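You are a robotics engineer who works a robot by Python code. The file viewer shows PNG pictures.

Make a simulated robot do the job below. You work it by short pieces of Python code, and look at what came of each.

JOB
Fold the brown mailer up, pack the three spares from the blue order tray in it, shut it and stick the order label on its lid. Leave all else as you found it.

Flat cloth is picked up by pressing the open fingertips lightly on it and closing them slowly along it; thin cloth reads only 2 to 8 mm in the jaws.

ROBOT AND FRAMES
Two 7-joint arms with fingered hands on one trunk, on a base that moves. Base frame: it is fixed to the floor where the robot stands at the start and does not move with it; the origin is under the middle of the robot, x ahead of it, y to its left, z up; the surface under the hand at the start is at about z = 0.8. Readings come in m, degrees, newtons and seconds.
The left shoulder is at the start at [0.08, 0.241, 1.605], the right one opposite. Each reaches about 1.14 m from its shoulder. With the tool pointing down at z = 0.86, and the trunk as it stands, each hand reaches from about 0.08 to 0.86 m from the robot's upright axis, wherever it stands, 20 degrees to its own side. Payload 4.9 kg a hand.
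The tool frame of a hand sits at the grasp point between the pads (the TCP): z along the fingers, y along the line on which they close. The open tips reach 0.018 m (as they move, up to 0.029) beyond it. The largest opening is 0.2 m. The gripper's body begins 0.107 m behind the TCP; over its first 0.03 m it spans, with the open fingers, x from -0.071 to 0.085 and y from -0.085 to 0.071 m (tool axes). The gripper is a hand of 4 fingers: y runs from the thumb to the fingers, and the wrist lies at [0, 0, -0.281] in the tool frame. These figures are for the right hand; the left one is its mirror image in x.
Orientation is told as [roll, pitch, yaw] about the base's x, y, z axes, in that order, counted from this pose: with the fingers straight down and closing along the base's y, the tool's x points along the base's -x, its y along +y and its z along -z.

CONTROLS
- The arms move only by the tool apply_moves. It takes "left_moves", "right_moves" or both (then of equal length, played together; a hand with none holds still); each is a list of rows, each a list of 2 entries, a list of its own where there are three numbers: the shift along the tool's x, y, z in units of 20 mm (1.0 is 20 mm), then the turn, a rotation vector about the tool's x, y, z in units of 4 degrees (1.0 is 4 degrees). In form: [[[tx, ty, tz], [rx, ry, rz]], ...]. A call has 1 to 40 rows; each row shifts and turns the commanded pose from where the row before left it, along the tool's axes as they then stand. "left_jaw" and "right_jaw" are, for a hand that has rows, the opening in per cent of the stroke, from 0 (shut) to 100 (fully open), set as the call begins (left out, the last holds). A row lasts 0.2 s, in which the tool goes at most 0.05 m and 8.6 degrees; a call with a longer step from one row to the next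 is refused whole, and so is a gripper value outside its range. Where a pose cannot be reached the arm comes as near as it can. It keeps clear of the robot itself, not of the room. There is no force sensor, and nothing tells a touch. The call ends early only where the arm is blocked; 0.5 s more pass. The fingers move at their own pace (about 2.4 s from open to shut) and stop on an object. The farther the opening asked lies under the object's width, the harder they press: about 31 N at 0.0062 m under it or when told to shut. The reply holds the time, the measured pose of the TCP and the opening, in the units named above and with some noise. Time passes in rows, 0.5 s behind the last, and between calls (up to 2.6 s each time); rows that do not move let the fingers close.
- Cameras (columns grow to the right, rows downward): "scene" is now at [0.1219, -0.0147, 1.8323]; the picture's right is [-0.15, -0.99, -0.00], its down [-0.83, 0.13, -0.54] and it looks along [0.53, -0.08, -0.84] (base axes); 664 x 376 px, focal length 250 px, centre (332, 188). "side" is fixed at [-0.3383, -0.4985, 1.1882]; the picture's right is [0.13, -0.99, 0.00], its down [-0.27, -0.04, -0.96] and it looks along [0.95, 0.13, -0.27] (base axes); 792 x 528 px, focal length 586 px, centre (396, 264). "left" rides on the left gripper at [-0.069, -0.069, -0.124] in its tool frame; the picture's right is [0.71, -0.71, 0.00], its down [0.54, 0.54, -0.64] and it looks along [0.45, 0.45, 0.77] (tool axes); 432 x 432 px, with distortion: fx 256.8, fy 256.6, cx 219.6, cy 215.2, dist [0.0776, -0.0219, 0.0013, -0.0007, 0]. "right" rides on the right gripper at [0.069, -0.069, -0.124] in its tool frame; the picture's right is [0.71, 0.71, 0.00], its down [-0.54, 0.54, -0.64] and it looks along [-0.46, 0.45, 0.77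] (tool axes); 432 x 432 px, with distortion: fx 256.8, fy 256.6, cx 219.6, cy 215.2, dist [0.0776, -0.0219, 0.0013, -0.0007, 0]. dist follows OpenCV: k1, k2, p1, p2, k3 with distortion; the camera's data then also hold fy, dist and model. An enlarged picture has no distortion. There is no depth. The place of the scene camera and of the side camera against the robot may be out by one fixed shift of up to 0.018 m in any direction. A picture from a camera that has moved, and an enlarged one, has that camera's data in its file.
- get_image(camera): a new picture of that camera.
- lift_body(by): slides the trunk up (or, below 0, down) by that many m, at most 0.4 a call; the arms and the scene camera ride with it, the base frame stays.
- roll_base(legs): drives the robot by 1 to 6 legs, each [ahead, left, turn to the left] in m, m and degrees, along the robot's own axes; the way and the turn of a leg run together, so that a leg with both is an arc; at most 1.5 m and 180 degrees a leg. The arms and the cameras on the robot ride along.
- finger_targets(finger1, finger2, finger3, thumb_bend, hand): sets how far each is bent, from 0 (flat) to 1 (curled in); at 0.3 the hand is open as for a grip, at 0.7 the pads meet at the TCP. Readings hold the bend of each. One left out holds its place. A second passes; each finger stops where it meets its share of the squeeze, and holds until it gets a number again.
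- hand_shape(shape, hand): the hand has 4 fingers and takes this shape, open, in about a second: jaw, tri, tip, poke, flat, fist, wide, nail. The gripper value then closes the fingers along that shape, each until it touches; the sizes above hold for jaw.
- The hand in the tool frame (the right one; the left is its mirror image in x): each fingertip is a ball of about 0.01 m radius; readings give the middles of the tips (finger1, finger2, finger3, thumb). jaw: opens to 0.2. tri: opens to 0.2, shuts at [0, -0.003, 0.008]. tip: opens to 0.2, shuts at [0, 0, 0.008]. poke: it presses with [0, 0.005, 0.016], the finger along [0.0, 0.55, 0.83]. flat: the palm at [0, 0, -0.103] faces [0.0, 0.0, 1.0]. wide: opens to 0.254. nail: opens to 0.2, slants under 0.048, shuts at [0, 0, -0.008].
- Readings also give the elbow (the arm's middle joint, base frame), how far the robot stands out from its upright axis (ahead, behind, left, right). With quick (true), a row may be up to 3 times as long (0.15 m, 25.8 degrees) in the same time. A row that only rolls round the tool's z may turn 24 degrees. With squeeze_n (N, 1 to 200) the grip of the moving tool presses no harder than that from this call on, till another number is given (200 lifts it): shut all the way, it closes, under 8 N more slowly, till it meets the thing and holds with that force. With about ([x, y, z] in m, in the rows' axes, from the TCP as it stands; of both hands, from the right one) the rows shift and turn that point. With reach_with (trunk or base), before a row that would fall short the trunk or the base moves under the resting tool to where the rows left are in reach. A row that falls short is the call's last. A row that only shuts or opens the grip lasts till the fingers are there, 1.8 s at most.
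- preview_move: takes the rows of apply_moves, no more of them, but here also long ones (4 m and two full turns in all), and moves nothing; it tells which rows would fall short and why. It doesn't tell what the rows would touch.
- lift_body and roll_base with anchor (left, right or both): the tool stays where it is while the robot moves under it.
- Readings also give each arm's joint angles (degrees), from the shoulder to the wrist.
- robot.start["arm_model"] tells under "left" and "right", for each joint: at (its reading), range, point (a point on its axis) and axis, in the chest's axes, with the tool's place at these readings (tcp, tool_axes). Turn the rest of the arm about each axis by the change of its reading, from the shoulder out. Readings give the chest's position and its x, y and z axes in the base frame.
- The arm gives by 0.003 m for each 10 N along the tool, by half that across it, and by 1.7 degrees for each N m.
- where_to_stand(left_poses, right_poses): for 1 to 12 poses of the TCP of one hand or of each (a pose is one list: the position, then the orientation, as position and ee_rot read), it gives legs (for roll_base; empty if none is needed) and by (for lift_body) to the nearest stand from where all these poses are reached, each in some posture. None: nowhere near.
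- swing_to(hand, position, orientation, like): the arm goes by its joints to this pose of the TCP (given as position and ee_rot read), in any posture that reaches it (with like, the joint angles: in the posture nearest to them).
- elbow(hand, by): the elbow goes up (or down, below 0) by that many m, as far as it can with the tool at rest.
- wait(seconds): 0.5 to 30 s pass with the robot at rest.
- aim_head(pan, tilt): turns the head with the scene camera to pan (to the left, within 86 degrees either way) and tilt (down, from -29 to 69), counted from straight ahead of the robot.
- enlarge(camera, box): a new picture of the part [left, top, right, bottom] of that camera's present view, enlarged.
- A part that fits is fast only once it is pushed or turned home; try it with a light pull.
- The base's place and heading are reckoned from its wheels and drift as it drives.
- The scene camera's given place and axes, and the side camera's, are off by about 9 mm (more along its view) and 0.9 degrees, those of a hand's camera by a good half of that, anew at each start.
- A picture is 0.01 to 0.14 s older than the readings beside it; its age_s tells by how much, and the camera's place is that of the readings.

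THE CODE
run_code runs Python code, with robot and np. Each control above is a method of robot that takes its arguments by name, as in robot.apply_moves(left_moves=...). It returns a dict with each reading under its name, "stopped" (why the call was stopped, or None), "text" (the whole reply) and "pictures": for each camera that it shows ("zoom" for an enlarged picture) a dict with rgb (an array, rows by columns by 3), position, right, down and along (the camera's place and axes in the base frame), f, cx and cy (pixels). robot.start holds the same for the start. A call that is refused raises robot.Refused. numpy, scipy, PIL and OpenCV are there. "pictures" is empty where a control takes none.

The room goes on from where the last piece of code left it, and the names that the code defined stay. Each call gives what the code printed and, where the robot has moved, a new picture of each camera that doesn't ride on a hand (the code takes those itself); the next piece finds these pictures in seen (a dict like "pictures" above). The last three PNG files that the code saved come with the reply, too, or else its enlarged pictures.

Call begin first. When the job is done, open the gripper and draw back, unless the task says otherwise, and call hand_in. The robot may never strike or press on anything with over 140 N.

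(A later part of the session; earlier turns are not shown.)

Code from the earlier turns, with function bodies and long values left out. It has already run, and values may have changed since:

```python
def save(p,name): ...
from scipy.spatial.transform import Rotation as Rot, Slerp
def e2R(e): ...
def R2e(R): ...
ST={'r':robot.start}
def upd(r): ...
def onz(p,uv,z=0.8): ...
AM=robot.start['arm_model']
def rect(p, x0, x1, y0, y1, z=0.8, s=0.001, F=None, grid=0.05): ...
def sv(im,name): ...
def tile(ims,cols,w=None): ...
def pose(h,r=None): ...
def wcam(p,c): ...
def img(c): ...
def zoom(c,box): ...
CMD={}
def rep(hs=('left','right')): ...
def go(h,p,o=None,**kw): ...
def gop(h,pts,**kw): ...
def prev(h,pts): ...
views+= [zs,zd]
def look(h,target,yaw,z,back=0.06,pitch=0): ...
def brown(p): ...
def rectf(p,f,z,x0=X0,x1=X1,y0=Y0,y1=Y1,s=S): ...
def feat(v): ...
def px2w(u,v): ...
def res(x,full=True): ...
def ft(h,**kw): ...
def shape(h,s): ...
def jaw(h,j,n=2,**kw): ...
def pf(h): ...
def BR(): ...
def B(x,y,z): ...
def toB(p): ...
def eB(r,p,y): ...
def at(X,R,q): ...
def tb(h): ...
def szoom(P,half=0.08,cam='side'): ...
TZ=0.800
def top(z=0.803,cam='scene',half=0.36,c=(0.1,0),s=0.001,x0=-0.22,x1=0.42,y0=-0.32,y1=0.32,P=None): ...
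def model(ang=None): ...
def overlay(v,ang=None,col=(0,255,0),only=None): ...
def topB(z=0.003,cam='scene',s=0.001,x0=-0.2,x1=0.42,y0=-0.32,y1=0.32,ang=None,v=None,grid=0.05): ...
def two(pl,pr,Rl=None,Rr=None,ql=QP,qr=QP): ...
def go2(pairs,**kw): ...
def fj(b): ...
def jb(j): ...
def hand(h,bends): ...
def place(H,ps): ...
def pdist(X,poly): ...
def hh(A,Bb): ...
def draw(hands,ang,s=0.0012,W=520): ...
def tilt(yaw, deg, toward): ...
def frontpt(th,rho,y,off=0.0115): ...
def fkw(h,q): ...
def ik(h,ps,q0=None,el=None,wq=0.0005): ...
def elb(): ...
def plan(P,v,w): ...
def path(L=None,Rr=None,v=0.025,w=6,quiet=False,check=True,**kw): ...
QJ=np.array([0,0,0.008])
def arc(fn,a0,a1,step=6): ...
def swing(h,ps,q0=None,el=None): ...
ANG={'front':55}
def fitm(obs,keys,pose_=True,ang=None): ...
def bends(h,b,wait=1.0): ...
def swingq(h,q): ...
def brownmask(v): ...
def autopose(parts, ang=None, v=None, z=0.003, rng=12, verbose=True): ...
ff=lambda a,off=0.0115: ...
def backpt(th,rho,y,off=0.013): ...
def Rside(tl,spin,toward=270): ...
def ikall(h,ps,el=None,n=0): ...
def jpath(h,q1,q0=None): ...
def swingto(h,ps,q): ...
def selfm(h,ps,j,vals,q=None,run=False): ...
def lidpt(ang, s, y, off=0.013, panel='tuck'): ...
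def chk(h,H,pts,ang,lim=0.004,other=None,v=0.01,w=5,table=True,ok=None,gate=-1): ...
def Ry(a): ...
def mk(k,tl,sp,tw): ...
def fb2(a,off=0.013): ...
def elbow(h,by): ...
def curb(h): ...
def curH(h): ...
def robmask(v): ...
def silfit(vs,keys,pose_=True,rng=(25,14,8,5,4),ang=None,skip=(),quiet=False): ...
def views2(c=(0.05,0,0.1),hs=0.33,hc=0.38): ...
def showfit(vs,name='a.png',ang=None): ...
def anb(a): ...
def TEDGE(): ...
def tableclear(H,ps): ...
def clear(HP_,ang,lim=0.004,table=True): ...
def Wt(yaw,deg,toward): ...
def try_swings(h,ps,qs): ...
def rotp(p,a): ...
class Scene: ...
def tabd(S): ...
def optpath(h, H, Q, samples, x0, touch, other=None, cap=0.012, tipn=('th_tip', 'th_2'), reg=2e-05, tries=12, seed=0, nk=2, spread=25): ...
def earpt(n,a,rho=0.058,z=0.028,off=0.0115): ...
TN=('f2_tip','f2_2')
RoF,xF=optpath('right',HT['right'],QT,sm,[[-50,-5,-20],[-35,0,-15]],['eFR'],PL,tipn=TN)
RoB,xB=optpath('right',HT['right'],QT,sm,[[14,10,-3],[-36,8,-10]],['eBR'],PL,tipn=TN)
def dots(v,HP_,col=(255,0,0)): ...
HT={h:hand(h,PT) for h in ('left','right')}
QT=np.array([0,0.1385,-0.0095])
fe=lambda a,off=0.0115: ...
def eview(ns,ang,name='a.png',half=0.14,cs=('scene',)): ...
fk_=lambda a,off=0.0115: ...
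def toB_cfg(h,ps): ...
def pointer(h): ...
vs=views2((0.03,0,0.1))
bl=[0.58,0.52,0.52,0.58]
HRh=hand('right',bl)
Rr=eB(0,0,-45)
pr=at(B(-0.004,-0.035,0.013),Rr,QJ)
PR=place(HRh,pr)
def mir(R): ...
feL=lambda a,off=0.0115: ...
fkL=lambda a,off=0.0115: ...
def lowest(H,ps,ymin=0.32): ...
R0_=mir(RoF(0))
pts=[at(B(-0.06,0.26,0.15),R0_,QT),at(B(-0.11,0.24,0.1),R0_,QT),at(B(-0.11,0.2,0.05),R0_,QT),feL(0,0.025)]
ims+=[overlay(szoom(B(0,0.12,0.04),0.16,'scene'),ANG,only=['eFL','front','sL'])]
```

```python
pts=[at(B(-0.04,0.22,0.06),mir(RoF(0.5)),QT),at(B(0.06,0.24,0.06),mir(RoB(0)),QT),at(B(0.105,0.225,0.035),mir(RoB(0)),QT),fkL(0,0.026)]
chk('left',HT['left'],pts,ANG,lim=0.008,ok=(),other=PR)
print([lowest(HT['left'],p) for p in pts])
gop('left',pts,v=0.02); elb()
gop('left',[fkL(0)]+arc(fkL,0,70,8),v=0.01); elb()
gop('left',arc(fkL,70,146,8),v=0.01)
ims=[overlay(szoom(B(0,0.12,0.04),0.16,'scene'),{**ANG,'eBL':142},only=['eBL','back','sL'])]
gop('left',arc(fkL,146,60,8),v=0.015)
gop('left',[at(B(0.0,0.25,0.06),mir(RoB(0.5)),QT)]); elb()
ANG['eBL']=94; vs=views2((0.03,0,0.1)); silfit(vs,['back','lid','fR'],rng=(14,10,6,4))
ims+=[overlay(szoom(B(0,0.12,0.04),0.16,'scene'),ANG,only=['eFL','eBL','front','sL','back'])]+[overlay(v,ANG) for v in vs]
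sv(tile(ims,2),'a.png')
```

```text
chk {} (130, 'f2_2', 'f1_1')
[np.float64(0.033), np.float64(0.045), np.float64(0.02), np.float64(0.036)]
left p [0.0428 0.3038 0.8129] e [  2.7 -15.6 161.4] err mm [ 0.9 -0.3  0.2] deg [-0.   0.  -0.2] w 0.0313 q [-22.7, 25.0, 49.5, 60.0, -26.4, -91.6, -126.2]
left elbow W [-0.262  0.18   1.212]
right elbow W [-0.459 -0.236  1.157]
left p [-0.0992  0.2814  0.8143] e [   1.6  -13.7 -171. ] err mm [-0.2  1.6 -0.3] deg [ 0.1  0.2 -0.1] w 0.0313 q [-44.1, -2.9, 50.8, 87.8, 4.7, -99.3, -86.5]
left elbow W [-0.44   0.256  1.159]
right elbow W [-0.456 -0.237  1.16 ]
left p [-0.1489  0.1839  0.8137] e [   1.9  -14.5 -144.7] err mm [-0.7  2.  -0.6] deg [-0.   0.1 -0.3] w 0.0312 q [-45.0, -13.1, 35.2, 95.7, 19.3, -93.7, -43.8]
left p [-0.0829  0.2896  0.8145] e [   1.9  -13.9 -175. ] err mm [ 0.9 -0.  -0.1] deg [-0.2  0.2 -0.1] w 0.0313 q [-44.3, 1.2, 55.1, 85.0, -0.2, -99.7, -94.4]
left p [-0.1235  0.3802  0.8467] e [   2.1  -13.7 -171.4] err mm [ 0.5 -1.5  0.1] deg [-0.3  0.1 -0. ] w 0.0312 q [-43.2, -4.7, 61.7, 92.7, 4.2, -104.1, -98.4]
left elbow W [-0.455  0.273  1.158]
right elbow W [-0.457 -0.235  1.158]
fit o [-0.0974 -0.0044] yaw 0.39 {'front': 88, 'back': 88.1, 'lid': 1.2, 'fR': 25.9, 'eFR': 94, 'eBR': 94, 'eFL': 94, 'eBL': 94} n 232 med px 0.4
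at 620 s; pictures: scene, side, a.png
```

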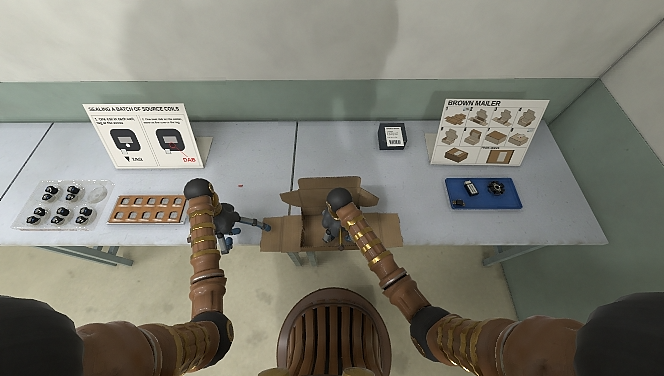

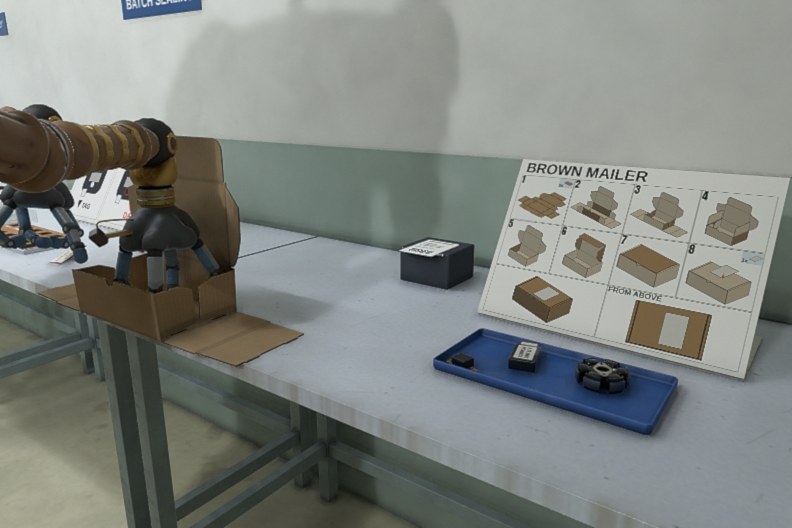

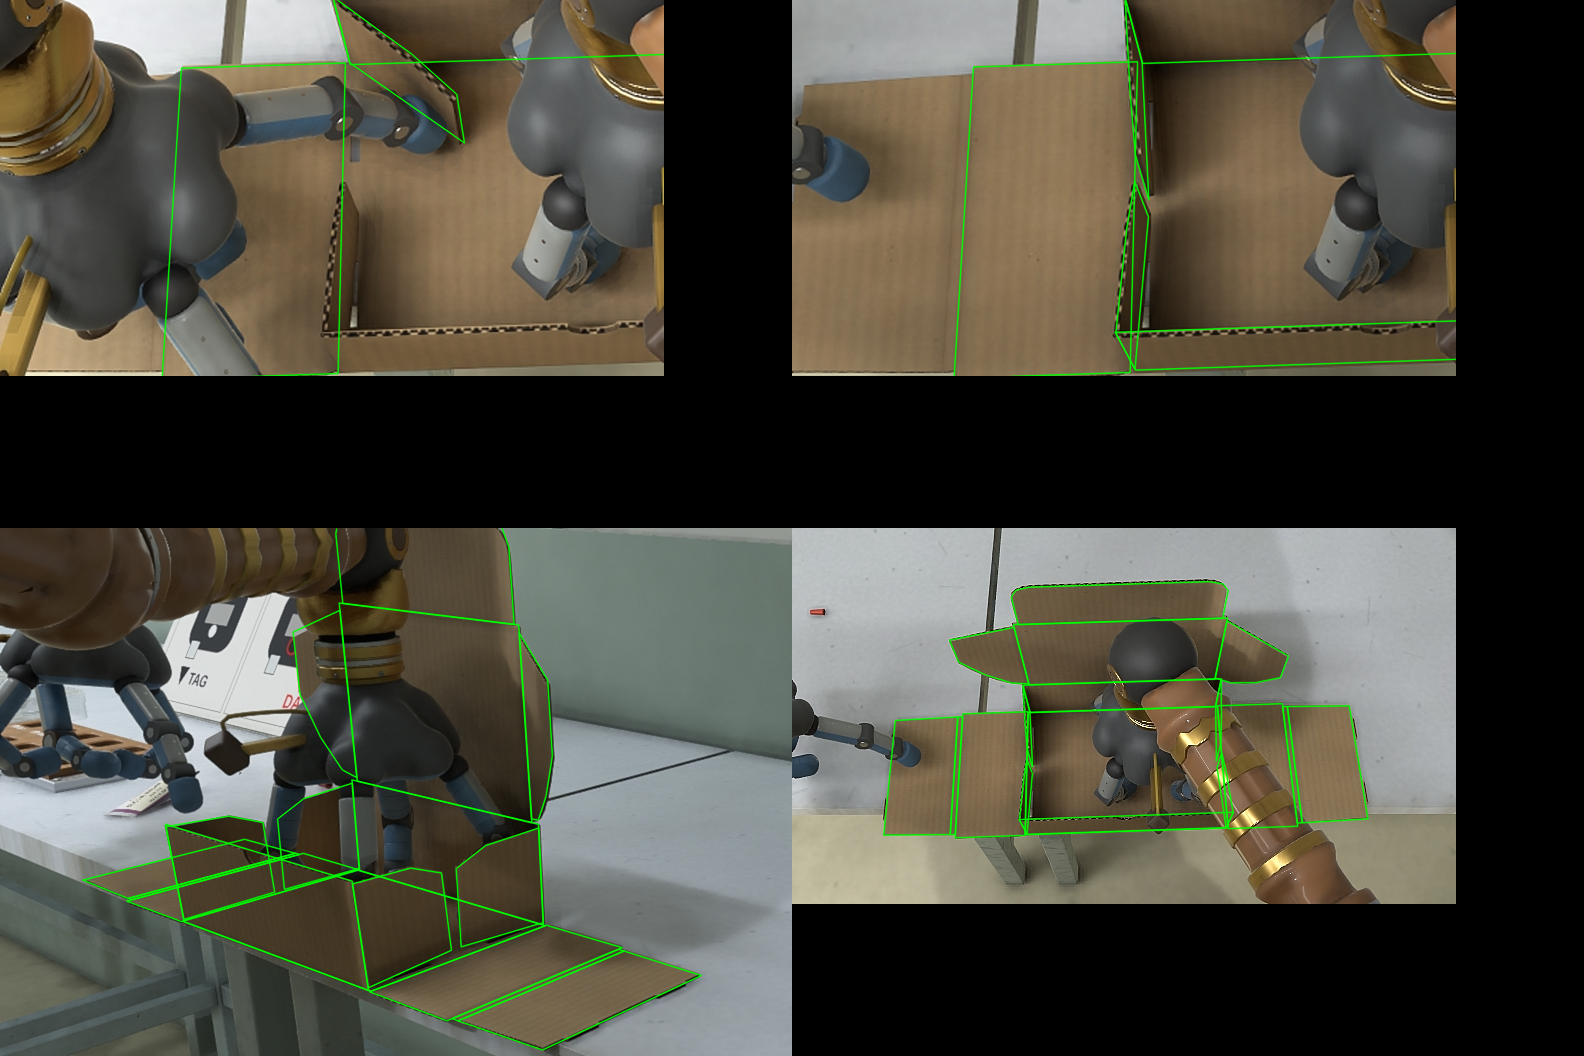

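```python
def sidept(n,ang,s,x,off=0.0125):
    # point off the outer face; s along the flat wing from the floor's middle line
    sy=-1 if n=='R' else 1; a=np.radians(ang.get('s'+n,0)); b=a+np.radians(ang.get('t'+n,0)); c=b+np.radians(ang.get('i'+n,0))
    u=lambda a:np.array([np.cos(a),np.sin(a)]); p=np.array([0.12,0.0015])
    if s<=0.2025: p=p+(s-0.12)*u(a); d=a
    else: p=p+0.0825*u(a)+0.006*u(b)+(s-0.2085)*u(c); d=c
    p=p+off*np.array([np.sin(d),-np.cos(d)]); return B(x,sy*p[0],p[1])
PR=place(HRh,pose('right'))
sm=[(a/90,sidept('L',{'sL':a},0.19,-0.065),{**ANG,'sL':a}) for a in np.linspace(0,88,7)]
RoS,xS=optpath('left',HT['left'],QT,sm,[[-135,-18,18],[-140,-5,10]],['sL','tL','iL'],PR,tipn=TN,reg=0.00004)
f1=lambda a,off=0.0125,x=-0.065: at(sidept('L',{'sL':a},0.19,x,off),RoS(max(a,0)/90),QT)
for a in (0,15,30,45,60,75,88):
    q,e,E=ik('left',f1(a),q0=[-20,-40,20,105,25,-55,-35]); print(a,clear(place(HT['left'],f1(a)),{**ANG,'sL':a},0.008),q.round(0),np.round(e,3),E.round(2),fkw('left',q)[2][5].round(2))
```

```text
opt [[-134.0, -75.0, 26.0], [-140.0, -13.0, 22.0]] min clear mm 10.1
0 {'f2_2/sL': 0, 'f2_tip/sL': 0, 'f2_2/tL': 2, 'f2_tip/tL': 6, 'f2_2/iL': 5} [-82.  -9.  51.  11.  13.  69. -19.] [0.016 2.842] [-0.44  0.29  1.16] [-0.42  0.33  0.75]
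15 {'f2_2/sL': -1, 'f2_tip/sL': 0, 'f2_2/tL': 1, 'f2_tip/tL': 6, 'f2_2/iL': 4} [-49. -24.  20.  44.   9.  46. -19.] [0. 0.] [-0.55  0.36  1.18] [-0.42  0.35  0.79]
30 {'f2_2/sL': -1, 'f2_tip/sL': 0, 'f2_2/tL': 1, 'f2_tip/tL': 6, 'f2_2/iL': 3} [-49. -35.  16.  67.  15.  25. -21.] [0. 0.] [-0.6   0.42  1.22] [-0.42  0.35  0.85]
45 {'f2_2/sL': 0, 'f2_tip/sL': 0, 'f2_2/tL': 1, 'f2_tip/tL': 5, 'f2_2/iL': 3} [   4.  -32.   14.   83.   81.  -38. -123.] [0. 0.] [-0.68  0.24  1.21] [-0.4   0.35  0.92]
60 {'f2_2/sL': 1, 'f2_tip/sL': 1, 'f2_2/tL': 2, 'f2_tip/tL': 5, 'f2_2/iL': 3} [-49. -45.  18.  94.  39. -11. -41.] [0. 0.] [-0.65  0.47  1.26] [-0.38  0.34  0.97]
75 {'f2_2/sL': 2, 'f2_tip/sL': 1, 'f2_2/tL': 3, 'f2_tip/tL': 6, 'f2_2/iL': 6} [-32. -42.  19. 102.  41. -37. -55.] [0. 0.] [-0.69  0.4   1.25] [-0.35  0.33  1.02]
88 {'f2_tip/eFL': 7, 'f2_2/sL': 4, 'f2_tip/sL': 1, 'f2_2/tL': 5, 'f2_tip/tL': 6, 'f2_2/iL': 7} [-30. -40.  20. 107.  36. -53. -51.] [0. 0.] [-0.68  0.38  1.23] [-0.31  0.32  1.05]
at 620 s; pictures: none, as the robot has not moved
```

```python
RoS=lambda u: tilt(-125,float(np.interp(u,[0,0.4,1],[36,24,12])),145)
f1=lambda a,off=0.0125,x=-0.066: at(sidept('L',{'sL':a},0.188,x,off),RoS(max(a,0)/90),QT)
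for a in (0,15,30,45,60,75,88):
    q,e,E=ik('left',f1(a),q0=[-20,-40,20,105,25,-55,-35]); print(a,clear(place(HT['left'],f1(a)),{**ANG,'sL':a},0.008),q.round(0),np.round(e,3),E.round(2),fkw('left',q)[2][5].round(2))
pts=[at(B(-0.06,0.26,0.1),RoS(0.7),QT),at(B(-0.115,0.22,0.05),RoS(0),QT),at(B(-0.1,0.2,-0.019),RoS(0),QT),f1(0,0.0205)]
chk('left',HT['left'],pts,ANG,lim=0.008,ok=(),other=PR)
gop('left',pts,v=0.015); elb(); tb('left')
save(szoom(B(-0.07,0.2,0.0),0.14),'a.png')
```

```text
0 {'f2_1/sL': -2, 'f2_2/sL': -11, 'f2_tip/sL': 0, 'f2_1/tL': 2, 'f2_2/tL': -5, 'f2_tip/tL': 7, 'f2_1/iL': 3, 'f2_2/iL': 0} [-43. -40.  17.  85.  48. -14. -44.] [0. 0.] [-0.65  0.43  1.24] [-0.39  0.34  0.93]
15 {'f2_1/sL': -3, 'f2_2/sL': -10, 'f2_tip/sL': 0, 'f2_1/tL': 0, 'f2_2/tL': -7, 'f2_tip/tL': 7, 'f2_1/iL': 0, 'f2_2/iL': -4} [-27. -40.  16.  94.  39. -30. -47.] [0. 0.] [-0.69  0.37  1.24] [-0.38  0.33  0.97]
30 {'f2_1/sL': -2, 'f2_2/sL': -10, 'f2_tip/sL': 0, 'f2_1/tL': -1, 'f2_2/tL': -8, 'f2_tip/tL': 7, 'f2_1/iL': -1, 'f2_2/iL': -7} [-22. -41.  15. 101.  30. -40. -40.] [0. 0.] [-0.71  0.35  1.24] [-0.36  0.32  1.01]
45 {'f2_1/sL': 1, 'f2_2/sL': -6, 'f2_tip/sL': 0, 'f2_1/tL': -1, 'f2_2/tL': -7, 'f2_tip/tL': 7, 'f2_1/iL': -2, 'f2_2/iL': -7} [-19. -41.  13. 107.  23. -48. -35.] [0. 0.] [-0.71  0.34  1.24] [-0.35  0.3   1.04]
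60 {'f2_1/sL': 4, 'f2_2/sL': -3, 'f2_tip/sL': 1, 'f2_1/tL': 2, 'f2_2/tL': -3, 'f2_tip/tL': 7, 'f2_1/iL': 1, 'f2_2/iL': -3} [-18. -41.  11. 111.  18. -54. -31.] [0. 0.] [-0.72  0.33  1.24] [-0.34  0.28  1.07]
75 {'f2_2/sL': 0, 'f2_tip/sL': 1, 'f2_1/tL': 7, 'f2_2/tL': 0, 'f2_tip/tL': 7, 'f2_1/iL': 5, 'f2_2/iL': 1} [-18. -41.   9. 115.  13. -61. -27.] [0. 0.] [-0.71  0.33  1.24] [-0.33  0.26  1.09]
88 {'f2_2/eFL': 7, 'f2_tip/eFL': 7, 'f2_2/sL': 1, 'f2_tip/sL': 1, 'f2_2/tL': 3, 'f2_tip/tL': 7, 'f2_2/iL': 4} [-18. -40.   7. 117.   9. -66. -23.] [0. 0.] [-0.71  0.33  1.23] [-0.32  0.24  1.1 ]
chk {'f2_2/sL': -7, 'f2_1/sL': -2, 'f2_2/tL': -3, 'f2_2/iL': 0, 'f2_1/tL': 2, 'f2_1/iL': 2} (168, 'f2_2', 'f1_1')
Traceback (most recent call last):
  File "code96", line 7, in <module>
    chk('left',HT['left'],pts,ANG,lim=0.008,ok=(),other=PR)
    ~~~^^^^^^^^^^^^^^^^^^^^^^^^^^^^^^^^^^^^^^^^^^^^^^^^^^^^
  File "code62", line 11, in chk
    if bad or m[0]<4: raise RuntimeError('conflict %s %s'%(bad,m))
                      ^^^^^^^^^^^^^^^^^^^^^^^^^^^^^^^^^^^^^^^^^^^^
RuntimeError: conflict {'f2_2/sL': -7, 'f2_1/sL': -2, 'f2_2/tL': -3} (168, 'f2_2', 'f1_1')
at 620 s; pictures: none, as the robot has not moved
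```

```python
import inspect
print(pose('left'),pose('right'))
```

```text
(array([-0.1235,  0.3802,  0.8467]), array([[ 0.9606,  0.158 , -0.2285],
       [ 0.1453, -0.9868, -0.0716],
       [-0.2368,  0.0356, -0.9709]])) (array([-0.1   , -0.0397,  0.8211]), array([[-0.7132,  0.7008, -0.0134],
       [ 0.7009,  0.7129, -0.0211],
       [-0.0052, -0.0244, -0.9997]]))
at 620 s; pictures: none, as the robot has not moved
```

```python
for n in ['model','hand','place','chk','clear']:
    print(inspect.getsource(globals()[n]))
vs=views2()
save(overlay(vs[0]),'a.png') if False else None
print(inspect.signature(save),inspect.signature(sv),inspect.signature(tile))
```

```text
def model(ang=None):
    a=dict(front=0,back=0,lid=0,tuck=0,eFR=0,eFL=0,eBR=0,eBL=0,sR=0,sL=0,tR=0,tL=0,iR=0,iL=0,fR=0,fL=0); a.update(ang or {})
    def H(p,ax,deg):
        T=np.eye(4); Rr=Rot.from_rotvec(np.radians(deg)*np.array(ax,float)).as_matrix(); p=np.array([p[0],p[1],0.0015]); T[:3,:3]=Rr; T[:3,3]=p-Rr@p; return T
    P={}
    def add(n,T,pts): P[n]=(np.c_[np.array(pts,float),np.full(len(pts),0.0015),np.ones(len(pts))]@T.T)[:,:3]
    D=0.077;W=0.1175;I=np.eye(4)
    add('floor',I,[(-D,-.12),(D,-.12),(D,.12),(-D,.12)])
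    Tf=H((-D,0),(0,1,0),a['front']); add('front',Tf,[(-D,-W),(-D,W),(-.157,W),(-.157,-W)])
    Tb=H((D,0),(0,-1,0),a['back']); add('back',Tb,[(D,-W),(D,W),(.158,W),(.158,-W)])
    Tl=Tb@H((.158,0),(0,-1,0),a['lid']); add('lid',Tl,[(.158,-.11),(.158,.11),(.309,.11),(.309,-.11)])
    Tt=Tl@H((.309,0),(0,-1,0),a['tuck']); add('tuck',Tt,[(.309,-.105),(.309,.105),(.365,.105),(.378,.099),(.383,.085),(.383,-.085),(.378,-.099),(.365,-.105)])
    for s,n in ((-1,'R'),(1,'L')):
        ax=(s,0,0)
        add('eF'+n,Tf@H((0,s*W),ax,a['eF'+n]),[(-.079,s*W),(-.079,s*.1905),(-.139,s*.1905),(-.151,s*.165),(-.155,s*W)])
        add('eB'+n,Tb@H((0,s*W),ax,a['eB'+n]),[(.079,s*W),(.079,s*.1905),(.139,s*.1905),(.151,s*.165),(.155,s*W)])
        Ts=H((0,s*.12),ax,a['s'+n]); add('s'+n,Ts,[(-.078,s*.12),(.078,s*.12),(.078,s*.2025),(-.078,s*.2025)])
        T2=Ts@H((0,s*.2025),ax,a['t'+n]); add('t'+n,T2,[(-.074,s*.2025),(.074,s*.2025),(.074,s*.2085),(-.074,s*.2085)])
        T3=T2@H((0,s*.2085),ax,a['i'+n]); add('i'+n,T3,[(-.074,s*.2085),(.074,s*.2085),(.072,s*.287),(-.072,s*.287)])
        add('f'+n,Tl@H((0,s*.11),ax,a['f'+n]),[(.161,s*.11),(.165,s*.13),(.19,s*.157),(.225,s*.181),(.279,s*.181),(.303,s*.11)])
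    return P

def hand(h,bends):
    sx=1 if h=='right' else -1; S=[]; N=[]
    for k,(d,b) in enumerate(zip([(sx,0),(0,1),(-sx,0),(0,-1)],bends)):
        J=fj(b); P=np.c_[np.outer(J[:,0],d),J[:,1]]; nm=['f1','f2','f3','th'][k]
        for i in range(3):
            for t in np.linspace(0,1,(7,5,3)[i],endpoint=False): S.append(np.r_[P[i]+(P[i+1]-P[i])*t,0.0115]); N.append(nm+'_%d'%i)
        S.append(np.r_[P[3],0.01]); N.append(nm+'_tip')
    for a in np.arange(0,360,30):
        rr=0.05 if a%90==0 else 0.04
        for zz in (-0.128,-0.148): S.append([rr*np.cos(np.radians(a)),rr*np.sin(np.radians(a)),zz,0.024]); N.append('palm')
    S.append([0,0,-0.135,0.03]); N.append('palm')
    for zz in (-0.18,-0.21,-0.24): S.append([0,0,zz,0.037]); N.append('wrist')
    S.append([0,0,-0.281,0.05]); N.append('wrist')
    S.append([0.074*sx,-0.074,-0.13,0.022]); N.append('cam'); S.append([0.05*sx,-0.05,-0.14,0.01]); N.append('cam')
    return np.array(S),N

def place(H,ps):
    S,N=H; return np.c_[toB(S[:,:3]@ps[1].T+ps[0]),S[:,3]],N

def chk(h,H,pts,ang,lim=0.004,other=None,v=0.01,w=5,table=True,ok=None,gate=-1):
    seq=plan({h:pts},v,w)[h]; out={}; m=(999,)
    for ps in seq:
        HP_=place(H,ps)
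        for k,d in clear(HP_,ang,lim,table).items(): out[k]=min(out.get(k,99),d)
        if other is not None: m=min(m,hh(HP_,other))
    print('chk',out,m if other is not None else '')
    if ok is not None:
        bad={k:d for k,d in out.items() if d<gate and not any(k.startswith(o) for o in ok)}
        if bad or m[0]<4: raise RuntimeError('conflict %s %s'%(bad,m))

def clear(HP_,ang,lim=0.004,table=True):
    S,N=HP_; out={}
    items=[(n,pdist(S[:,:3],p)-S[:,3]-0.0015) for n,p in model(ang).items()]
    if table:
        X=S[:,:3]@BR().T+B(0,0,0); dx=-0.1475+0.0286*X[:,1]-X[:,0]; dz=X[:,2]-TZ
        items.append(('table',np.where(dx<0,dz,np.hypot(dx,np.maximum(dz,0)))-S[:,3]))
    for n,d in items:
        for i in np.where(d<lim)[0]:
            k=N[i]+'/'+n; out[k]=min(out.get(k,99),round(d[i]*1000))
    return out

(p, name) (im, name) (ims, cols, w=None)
at 620 s; pictures: 750_zoom.png, 752_zoom.png
```

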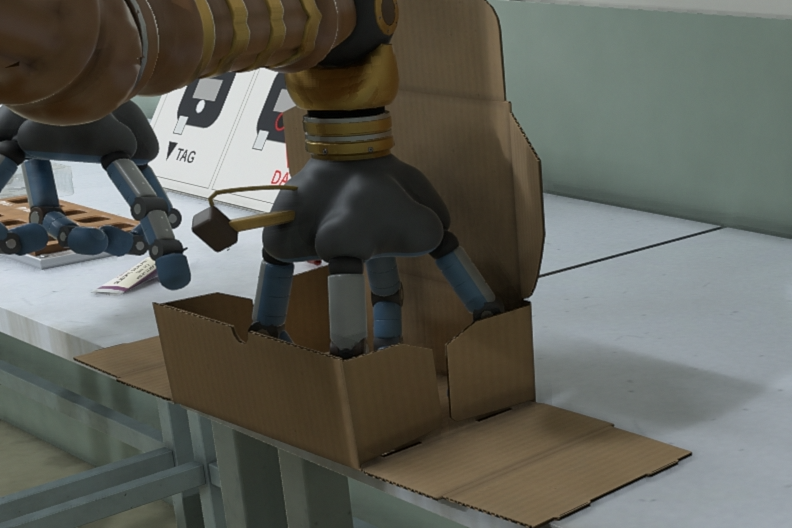

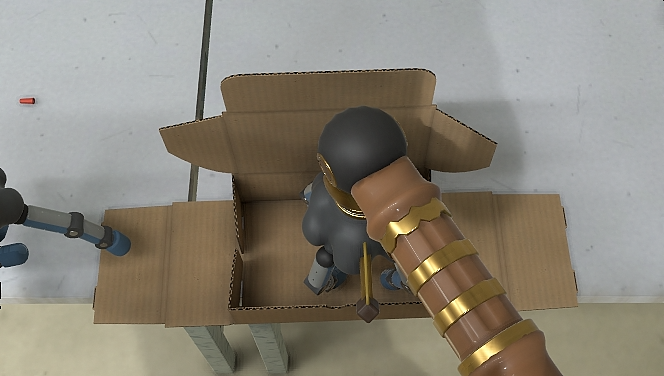

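```python
print(fj(0.1).round(3), fj(0.3).round(3), fj(0.5).round(3), fj(0.7).round(3))
print(ST['r']['left_joint angles'],AM['left']['range'])
res=[]
P0=sidept('L',{'sL':0},0.235,-0.062)
for yaw in range(-170,-80,15):
  for tl in (35,45,55,65):
    for tw in (120,135,150,165,180):
        R=tilt(yaw,tl,tw); ps=at(P0,R,QT)
        c=clear(place(HT['left'],ps),ANG,0.02)
        m=min([v for k,v in c.items() if not k.startswith('f2_tip')]+[20])
        if m>-4:
            q,d,el=ik('left',ps)
            res.append((m,yaw,tl,tw,np.round(d,3),q.round(0).tolist()))
res.sort(key=lambda r:-r[0])
for r in res[:60]: print(r)
```

```text
[[ 0.059 -0.108]
 [ 0.106 -0.066]
 [ 0.132 -0.033]
 [ 0.139 -0.01 ]] [[ 0.059 -0.108]
 [ 0.093 -0.055]
 [ 0.109 -0.016]
 [ 0.11   0.008]] [[ 0.059 -0.108]
 [ 0.088 -0.052]
 [ 0.069 -0.014]
 [ 0.06   0.008]] [[ 0.059 -0.108]
 [ 0.048 -0.046]
 [ 0.025 -0.011]
 [ 0.01   0.008]]
[-43.2, -4.7, 61.7, 92.7, 4.2, -104.1, -98.4] [[-107.0, 107.0], [-66.0, 124.0], [-147.0, 147.0], [2.0, 147.0], [-164.0, 164.0], [-115.0, 115.0], [-172.0, 172.0]]
(-2, -95, 65, 165, array([0., 0.]), [49.0, -19.0, 5.0, 45.0, 100.0, -59.0, -141.0])
(-2, -95, 65, 180, array([0., 0.]), [69.0, -21.0, -0.0, 45.0, 100.0, -58.0, -159.0])
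(-3, -140, 65, 135, array([0.   , 0.002]), [-74.0, -8.0, 112.0, 23.0, 89.0, -71.0, -156.0])
(-3, -140, 65, 150, array([0., 0.]), [4.0, -7.0, 44.0, 37.0, 90.0, -66.0, -165.0])
(-3, -140, 65, 165, array([0.007, 1.898]), [43.0, -15.0, 13.0, 53.0, 90.0, -59.0, -170.0])
(-3, -125, 65, 135, array([0., 0.]), [-6.0, -4.0, 60.0, 32.0, 73.0, -75.0, -140.0])
(-3, -125, 65, 150, array([0., 0.]), [12.0, -10.0, 33.0, 37.0, 94.0, -65.0, -152.0])
(-3, -125, 65, 165, array([0., 0.]), [32.0, -15.0, 16.0, 44.0, 103.0, -58.0, -166.0])
(-3, -125, 65, 180, array([0., 0.]), [-26.0, -26.0, 11.0, 53.0, 22.0, 38.0, -41.0])
(-3, -110, 65, 150, array([0., 0.]), [22.0, -13.0, 21.0, 41.0, 96.0, -63.0, -138.0])
(-3, -110, 65, 165, array([0., 0.]), [40.0, -16.0, 10.0, 43.0, 102.0, -58.0, -155.0])
(-3, -110, 65, 180, array([0., 0.]), [64.0, -20.0, 2.0, 48.0, 101.0, -57.0, -170.0])
(-3, -95, 65, 150, array([0.021, 3.64 ]), [-8.0, 10.0, 145.0, 26.0, 10.0, -84.0, -145.0])
at 620 s; pictures: none, as the robot has not moved
```

```python
from scipy.spatial.transform import Slerp
def knots(us,Rs):
    sl=Slerp(us,Rot.from_matrix(np.array(Rs))); return lambda u:sl(np.clip(u,us[0],us[-1])).as_matrix()
KU=[0,20,40,60,75,88,100,115,130]
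KA=np.array([[0,0,0,.245,-.062],[20,4,4,.245,-.060],[40,8,8,.247,-.05],[60,14,14,.25,-.035],[75,19,19,.253,-.025],[87,25,25,.256,-.02],[89,32,32,.258,-.02],[87,41,41,.258,-.02],[82,50,50,.258,-.02]])
def wingstate(u,n='L'):
    a=[np.interp(u,KU,KA[:,i]) for i in range(5)]
    an={**ANG,'s'+n:a[0],'t'+n:a[1],'i'+n:a[2]}
    return an,sidept(n,an,a[3],a[4])
RoL=knots([0,15,45,75,100,130],[tilt(-125,48,150),tilt(-125,45,150),tilt(-145,25,130),tilt(-160,8,120),tilt(-165,8,270),tilt(-165,18,270)])
PR=curH('right')
for u in range(0,131,10):
    an,P=wingstate(u); ps=at(P,RoL(u),QT); H_=place(HT['left'],ps)
    q,d,el=ik('left',ps)
    print(u,toB(P).round(3),clear(H_,an,0.006),hh(H_,PR),'R:',{k:v for k,v in clear(PR,an,0.01).items() if k[-1]=='L'},q.round(0),np.round(d,3),lowest(HT['left'],ps))
for t in (45,55,65,75):
    an={**ANG,'sL':90,'tL':t,'iL':t}; print(t,{k:v for k,v in clear(PR,an,0.02).items() if k[-1]=='L' or k[-3]=='e'})
```

```text
0 [-0.062  0.245 -0.011] {'f2_1/iL': 2, 'f2_2/iL': -8, 'f2_tip/iL': 0} (219, 'f2_tip', 'f1_1') R: {} [  14.  -24.   20.   69.   78.  -49. -121.] [0. 0.] -0.128
10 [-0.061  0.246  0.014] {'f2_1/iL': 1, 'f2_2/iL': -6, 'f2_tip/iL': 0} (213, 'f2_tip', 'f1_1') R: {} [  12.  -28.   19.   78.   73.  -47. -112.] [0. 0.] -0.098
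20 [-0.06   0.241  0.038] {'f2_1/iL': 0, 'f2_2/iL': -5, 'f2_tip/iL': 0} (204, 'f2_tip', 'f1_1') R: {} [  5. -32.  20.  87.  64. -47. -99.] [0. 0.] -0.062
30 [-0.055  0.233  0.062] {'f2_1/iL': -2, 'f2_2/iL': -4, 'f2_tip/iL': 0} (194, 'f2_tip', 'f1_1') R: {} [ -3. -34.  23.  97.  52. -53. -86.] [0. 0.] -0.019
40 [-0.05   0.219  0.084] {'f2_1/iL': 3, 'f2_2/iL': -1, 'f2_tip/iL': 0} (181, 'f2_tip', 'f1_1') R: {} [ -9. -34.  25. 105.  42. -62. -77.] [0. 0.] 0.023
50 [-0.043  0.2    0.104] {'f2_2/iL': 1, 'f2_tip/iL': 1} (165, 'f2_tip', 'f1_0') R: {} [-15. -33.  26. 111.  34. -70. -71.] [0. 0.] 0.06
60 [-0.035  0.177  0.12 ] {'f2_2/iL': 3, 'f2_tip/iL': 1} (140, 'f2_tip', 'palm') R: {} [-21. -31.  26. 115.  27. -78. -66.] [0. 0.] 0.089
70 [-0.028  0.15   0.13 ] {'f2_2/iL': 4, 'f2_tip/iL': 1} (111, 'f2_tip', 'palm') R: {} [-28. -29.  27. 118.  21. -86. -62.] [0. 0.] 0.124
80 [-0.023  0.12   0.134] {'f2_2/iL': 6, 'f2_tip/iL': 1} (81, 'f2_tip', 'palm') R: {} [-35. -26.  27. 120.  14. -93. -58.] [0. 0.] 0.212
90 [-0.02   0.093  0.13 ] {'f2_tip/iL': 1} (54, 'f2_2', 'palm') R: {} [-41. -22.  26. 120.   7. -99. -53.] [0. 0.] None
100 [-0.02   0.08   0.123] {'f2_tip/iL': 1} (41, 'f2_2', 'palm') R: {} [ -47.  -20.   26.  119.    1. -104.  -52.] [0. 0.] None
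110 [-0.02   0.076  0.115] {'f2_tip/iL': 1} (37, 'f2_2', 'palm') R: {} [ -49.  -19.   26.  118.   -2. -106.  -50.] [0. 0.] None
120 [-0.02   0.075  0.107] {'f2_tip/iL': 1} (37, 'f2_2', 'palm') R: {} [ -51.  -18.   25.  117.   -6. -108.  -48.] [0. 0.] None
130 [-0.02   0.078  0.098] {'f2_tip/iL': 1} (40, 'f2_2', 'palm') R: {} [ -53.  -17.   25.  115.   -9. -109.  -48.] [0. 0.] None
45 {'th_0/eFR': 15, 'th_1/eFR': 13, 'f3_0/eBR': 10, 'f3_1/eBR': 7, 'f3_2/eBR': 19, 'f1_0/iL': 10, 'f1_1/iL': 16, 'f2_0/iL': 5, 'f2_1/iL': 12}
55 {'th_0/eFR': 15, 'th_1/eFR': 13, 'f3_0/eBR': 10, 'f3_1/eBR': 7, 'f3_2/eBR': 19, 'f1_0/iL': 17, 'f1_1/iL': 12, 'f2_0/iL': 13, 'f2_1/iL': 7}
65 {'th_0/eFR': 15, 'th_1/eFR': 13, 'f3_0/eBR': 10, 'f3_1/eBR': 7, 'f3_2/eBR': 19}
75 {'th_0/eFR': 15, 'th_1/eFR': 13, 'f3_0/eBR': 10, 'f3_1/eBR': 7, 'f3_2/eBR': 19}
at 620 s; pictures: none, as the robot has not moved
```

```python
def tubed(H,ps):
    S_=place(H,ps)[0]; X=S_[:,:3]@BR().T+B(0,0,0)
    a=np.array([-0.06,0.43,0.812]); b=np.array([0.065,0.53,0.812]); out=9
    for a,b in ((a,b),(np.array([-0.06,0.53,0.812]),np.array([0.065,0.43,0.812]))):
        t=np.clip((X-a)@(b-a)/((b-a)@(b-a)),0,1); out=min(out,(np.linalg.norm(X-(a+np.outer(t,b-a)),axis=1)-S_[:,3]-0.022).min())
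    return round(out,3)
for u in range(0,81,10):
    an,P=wingstate(u); ps=at(P,RoL(u),QT)
    print(u,tubed(HT['left'],ps),{k:v for k,v in clear(place(HT['left'],ps),an,0.03).items() if 'table' in k})
R0=RoL(0)
pts=[at(B(-0.13,0.245,0.07),CMD['left'][1],QT),at(B(-0.13,0.245,0.05),R0,QT),at(B(-0.10,0.245,-0.018),R0,QT)]
chk('left',HT['left'],pts,ANG,lim=0.01,other=PR,ok=())
gop('left',pts); tb('left')
v=szoom(B(-0.08,0.24,0),0.12); v2=szoom(B(-0.06,0.22,0),0.15,'scene'); sv(tile([overlay(v,ANG),overlay(v2,ANG)],2),'a.png')
```

```text
0 0.151 {'f2_2/table': 15, 'f2_tip/table': 10}
10 0.139 {'f2_2/table': 20, 'f2_tip/table': 14}
20 0.124 {}
30 0.103 {}
40 0.095 {}
50 0.103 {}
60 0.124 {}
70 0.152 {}
80 0.183 {}
chk {} (202, 'f2_tip', 'f1_1')
left p [-0.2655  0.2948  0.6729] e [  48.3    3.8 -122.9] err mm [ 1.8  2.2 -0.2] deg [  31.8  -49.4 -115.8] w 0.0313 q [3.2, -27.9, 23.4, 66.8, 89.0, -45.0, -126.1]
left tips B mm [[-165.5, 351.7, -119.2], [-300.9, 304.2, -98.0], [-157.9, 298.7, -75.8], [-192.9, 324.9, -93.8]] [0.75, 0.11, 0.75, 0.95]
at 624 s; pictures: scene, side, a.png
```

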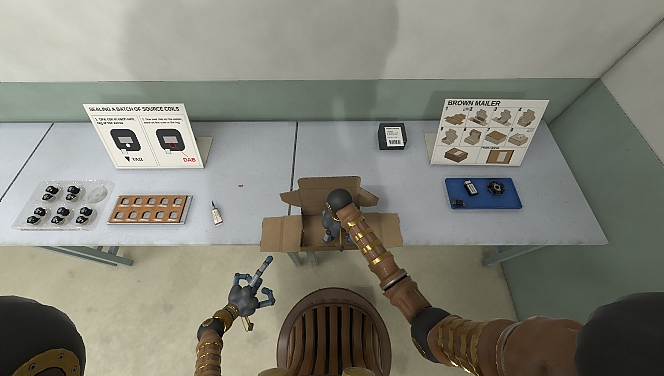

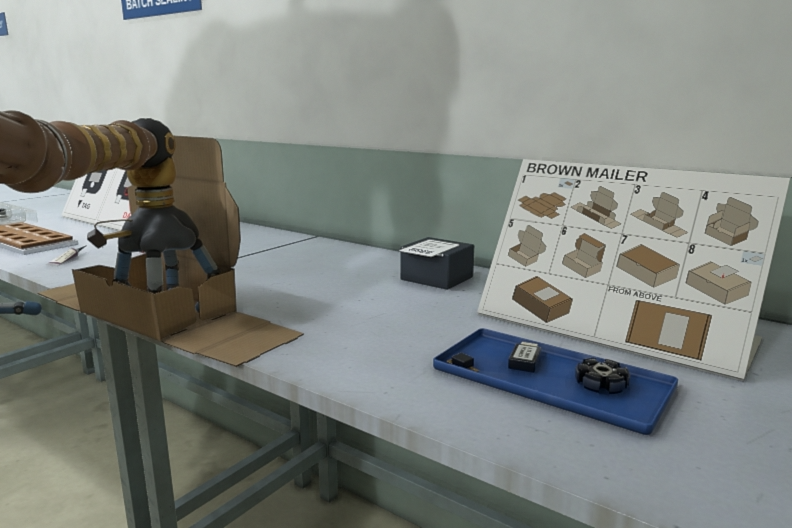

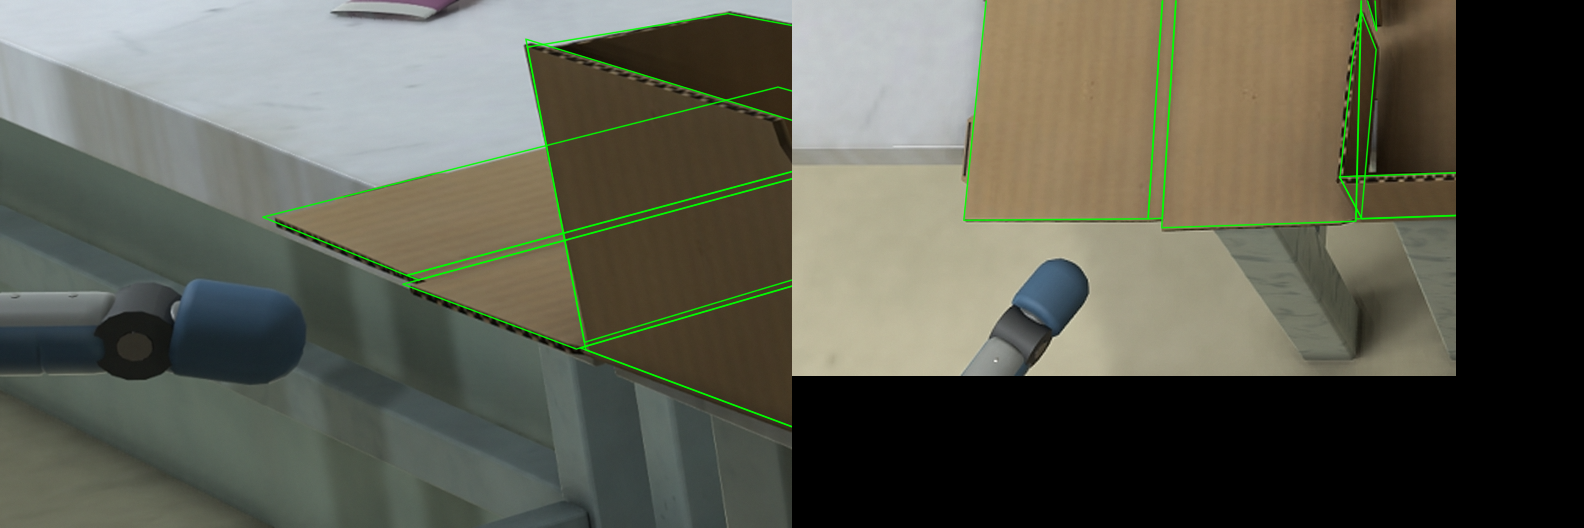

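```python
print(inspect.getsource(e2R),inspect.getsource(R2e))
import types
used=set()
def names(co):
    s=set(co.co_names)
    for c_ in co.co_consts:
        if isinstance(c_,types.CodeType): s|=names(c_)
    return s
for n_,f_ in list(globals().items()):
    if isinstance(f_,types.FunctionType) and f_.__name__!='<lambda>' and f_.__globals__ is globals(): used|=names(f_.__code__)
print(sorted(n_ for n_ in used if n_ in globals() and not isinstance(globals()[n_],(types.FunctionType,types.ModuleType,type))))
```

```text
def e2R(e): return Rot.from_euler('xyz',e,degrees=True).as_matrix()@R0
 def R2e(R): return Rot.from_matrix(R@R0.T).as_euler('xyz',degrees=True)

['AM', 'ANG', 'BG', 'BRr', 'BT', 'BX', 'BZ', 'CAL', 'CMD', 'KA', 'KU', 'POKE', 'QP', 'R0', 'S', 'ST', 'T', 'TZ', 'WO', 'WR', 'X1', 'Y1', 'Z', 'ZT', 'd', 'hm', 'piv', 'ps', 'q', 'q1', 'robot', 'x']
at 624 s; pictures: none, as the robot has not moved
```

```python
R0=np.diag([-1.,1.,-1.])
rep(('left','right')); tb('left'); tb('right')
for n_,f_ in list(globals().items()):
    if isinstance(f_,types.FunctionType) and f_.__globals__ is globals():
        u_=names(f_.__code__)&{'S','T','d','hm','piv','ps','q','q1','x','X1','Y1'}
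        if u_: print(n_,u_,end='; ')
e_=np.degrees(Rot.from_matrix(pose('left')[1]@CMD['left'][1].T).magnitude()); print('\nori err',e_)
assert e_<2
fW=lambda u:at(wingstate(u)[1],RoL(u),QT)
gop('left',[at(B(-0.062,0.245,-0.018),RoL(0),QT)],v=0.01)
gop('left',arc(fW,0,40,4),v=0.01,w=4); tb('left')
vs=views2((0,0.12,0.05),0.22,0.28); showfit(vs,ang=wingstate(40)[0])
```

```text
left p [-0.2655  0.2948  0.6729] e [  48.3    3.8 -122.9] err mm [ 1.8  2.2 -0.2] deg [-0.1 -0.4  0. ] w 0.0313 q [3.2, -27.9, 23.4, 66.8, 89.0, -45.0, -126.1]
right p [-0.101  -0.0398  0.822 ] e [ -1.2  -0.4 -44.7] err mm [ 0.8 -0.4  9. ] deg [-1.1  0.6 -0.1] w 0.0459 q [-37.2, -2.6, 6.8, 90.8, -0.4, -89.1, -16.0]
left tips B mm [[-210.0, 285.9, -103.3], [-98.4, 248.9, -18.3], [-172.5, 343.5, -99.1], [-174.4, 301.1, -78.5]] [0.75, 0.11, 0.75, 0.95]
right tips B mm [[-25.2, -4.7, 14.5], [29.6, 0.9, 13.5], [36.4, -71.7, 14.0], [-33.8, -65.3, 14.4]] [0.59, 0.54, 0.52, 0.58]
R2e {'T'}; pose {'T'}; rows_between {'T'}; chest {'T'}; fk {'T'}; rect {'T'}; w2b {'T'}; tips {'T'}; wcam {'T'}; rep {'T'}; row {'T'}; interp {'T'}; dist {'T'}; feat {'S', 'X1', 'hm'}; px2w {'S', 'Y1', 'X1'}; f {'q1', 'ps', 'q', 'T'}; model {'T'}; place {'T'}; clear {'T'}; fkw {'T'}; ik {'x', 'T'}; fitm {'x'}; autopose {'x'}; selfm {'x', 'T'}; silfit {'x', 'T'}; tableclear {'T'}; Wt {'T'}; rotp {'piv'}; tabd {'T'}; optpath {'x', 'd'}; mir {'T'}; lowest {'T'}; tubed {'T'}; 
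ori err 0.41848542890870855
left p [-0.2275  0.2938  0.673 ] e [  48.2    3.7 -123. ] err mm [ 1.8  1.  -0.1] deg [-0.2 -0.3 -0.1] w 0.0312 q [1.9, -25.0, 23.2, 66.5, 86.0, -43.6, -122.2]
left p [-0.2205  0.3072  0.8091] e [  28.     2.8 -140.7] err mm [-0.  -0.5 -1.1] deg [0.1 0.2 0. ] w 0.0313 q [-10.0, -34.5, 25.1, 104.4, 42.3, -61.0, -76.9]
left tips B mm [[-160.5, 303.7, 41.9], [-48.2, 220.1, 80.8], [-107.1, 347.2, 45.0], [-117.0, 303.0, 57.5]] [0.75, 0.12, 0.75, 0.95]
at 631 s; pictures: scene, side, a.png
```

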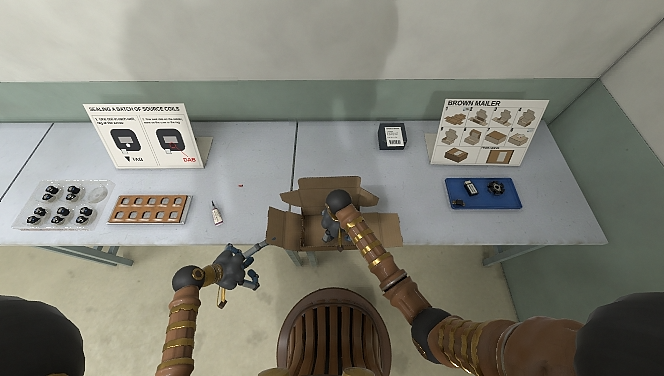

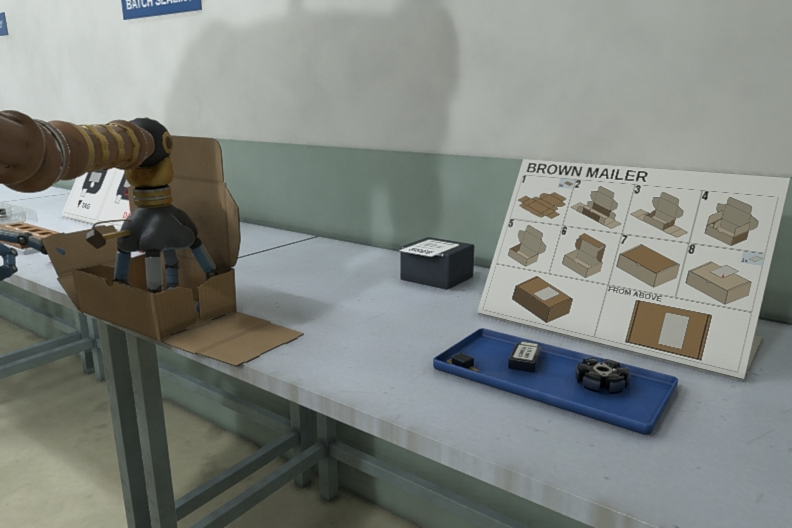

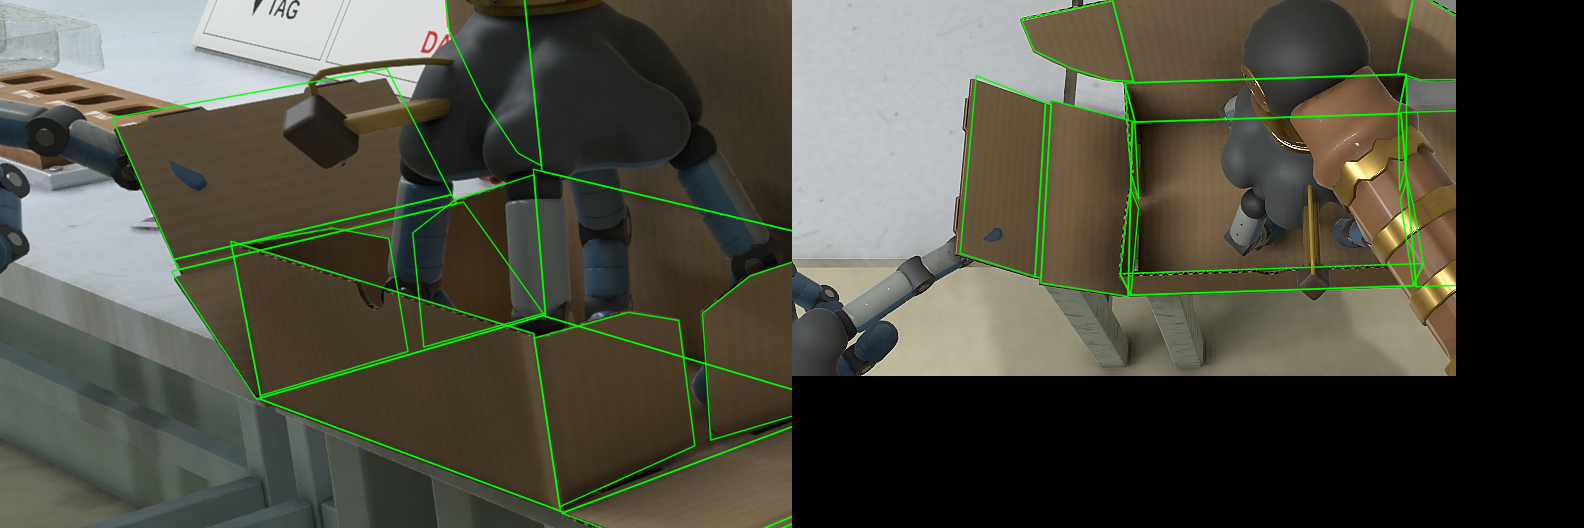

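```python
gop('left',arc(fW,40,100,4),v=0.01,w=4); tb('left'); tb('right')
vs=views2((0,0.1,0.07),0.2,0.24); showfit(vs,ang=wingstate(100)[0])
```

```text
left p [-0.1533  0.2074  0.9336] e [  -7.3    2.1 -164.7] err mm [ 1.4 -1.6  1.6] deg [-0.4 -0.1  0. ] w 0.0312 q [-30.5, -17.8, 14.8, 119.1, -2.9, -103.9, -57.9]
left tips B mm [[-87.8, 197.9, 170.9], [-17.5, 81.7, 124.6], [-21.4, 216.0, 173.4], [-46.2, 177.2, 165.7]] [0.75, 0.12, 0.75, 0.96]
right tips B mm [[-22.5, -3.8, 16.2], [33.1, 2.8, 16.1], [37.8, -73.1, 15.9], [-30.3, -64.1, 15.6]] [0.59, 0.54, 0.52, 0.58]
at 636 s; pictures: scene, side, a.png
```

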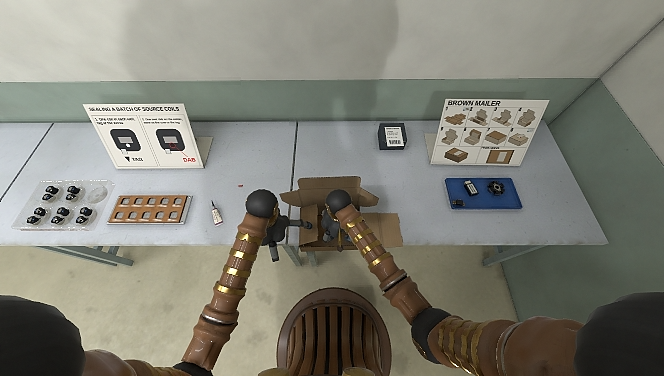

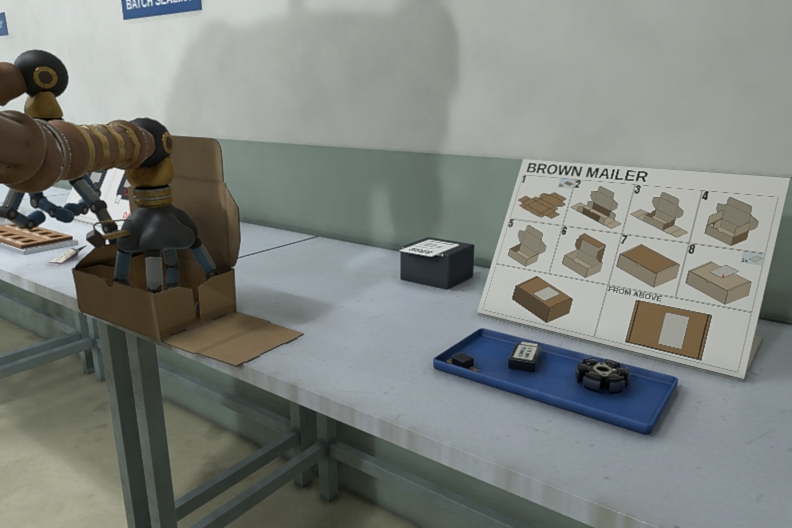

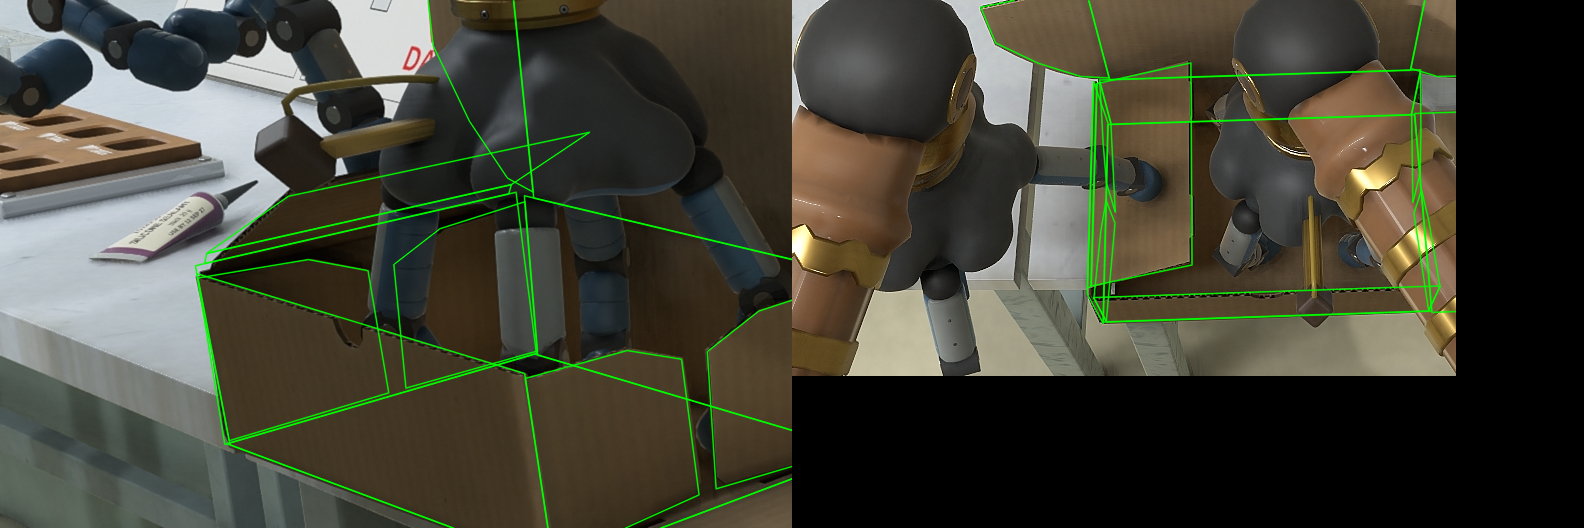

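```python
KA[7,:3]=[89,40,40]; KA[8,:3]=[88,47,47]
gop('left',arc(fW,100,130,4),v=0.01,w=4); tb('left'); tb('right'); rep(('right',))
vs=views2((0,0.1,0.07),0.16,0.2); showfit(vs,ang=wingstate(130)[0])
```

```text
left p [-0.154   0.1921  0.932 ] e [ -16.9    4.6 -165.4] err mm [ 0.6 -2.   0.7] deg [-0.5 -0.1 -0.1] w 0.0312 q [-34.6, -15.1, 10.6, 115.7, -13.8, -107.9, -53.0]
left tips B mm [[-88.6, 176.4, 166.2], [-17.8, 67.8, 101.3], [-22.2, 193.7, 171.9], [-47.1, 156.9, 157.6]] [0.75, 0.11, 0.75, 0.97]
right tips B mm [[-22.4, -3.9, 16.2], [33.1, 2.7, 16.1], [37.9, -73.2, 15.9], [-30.3, -64.2, 15.6]] [0.59, 0.54, 0.52, 0.58]
right p [-0.0976 -0.0388  0.8239] e [ -0.5  -1.5 -44.9] err mm [ 4.2  0.6 10.9] deg [-1.4 -0.7 -0.3] w 0.0464 q [-37.5, -2.9, 6.4, 91.2, -1.3, -88.3, -15.0]
at 638 s; pictures: scene, side, a.png
```

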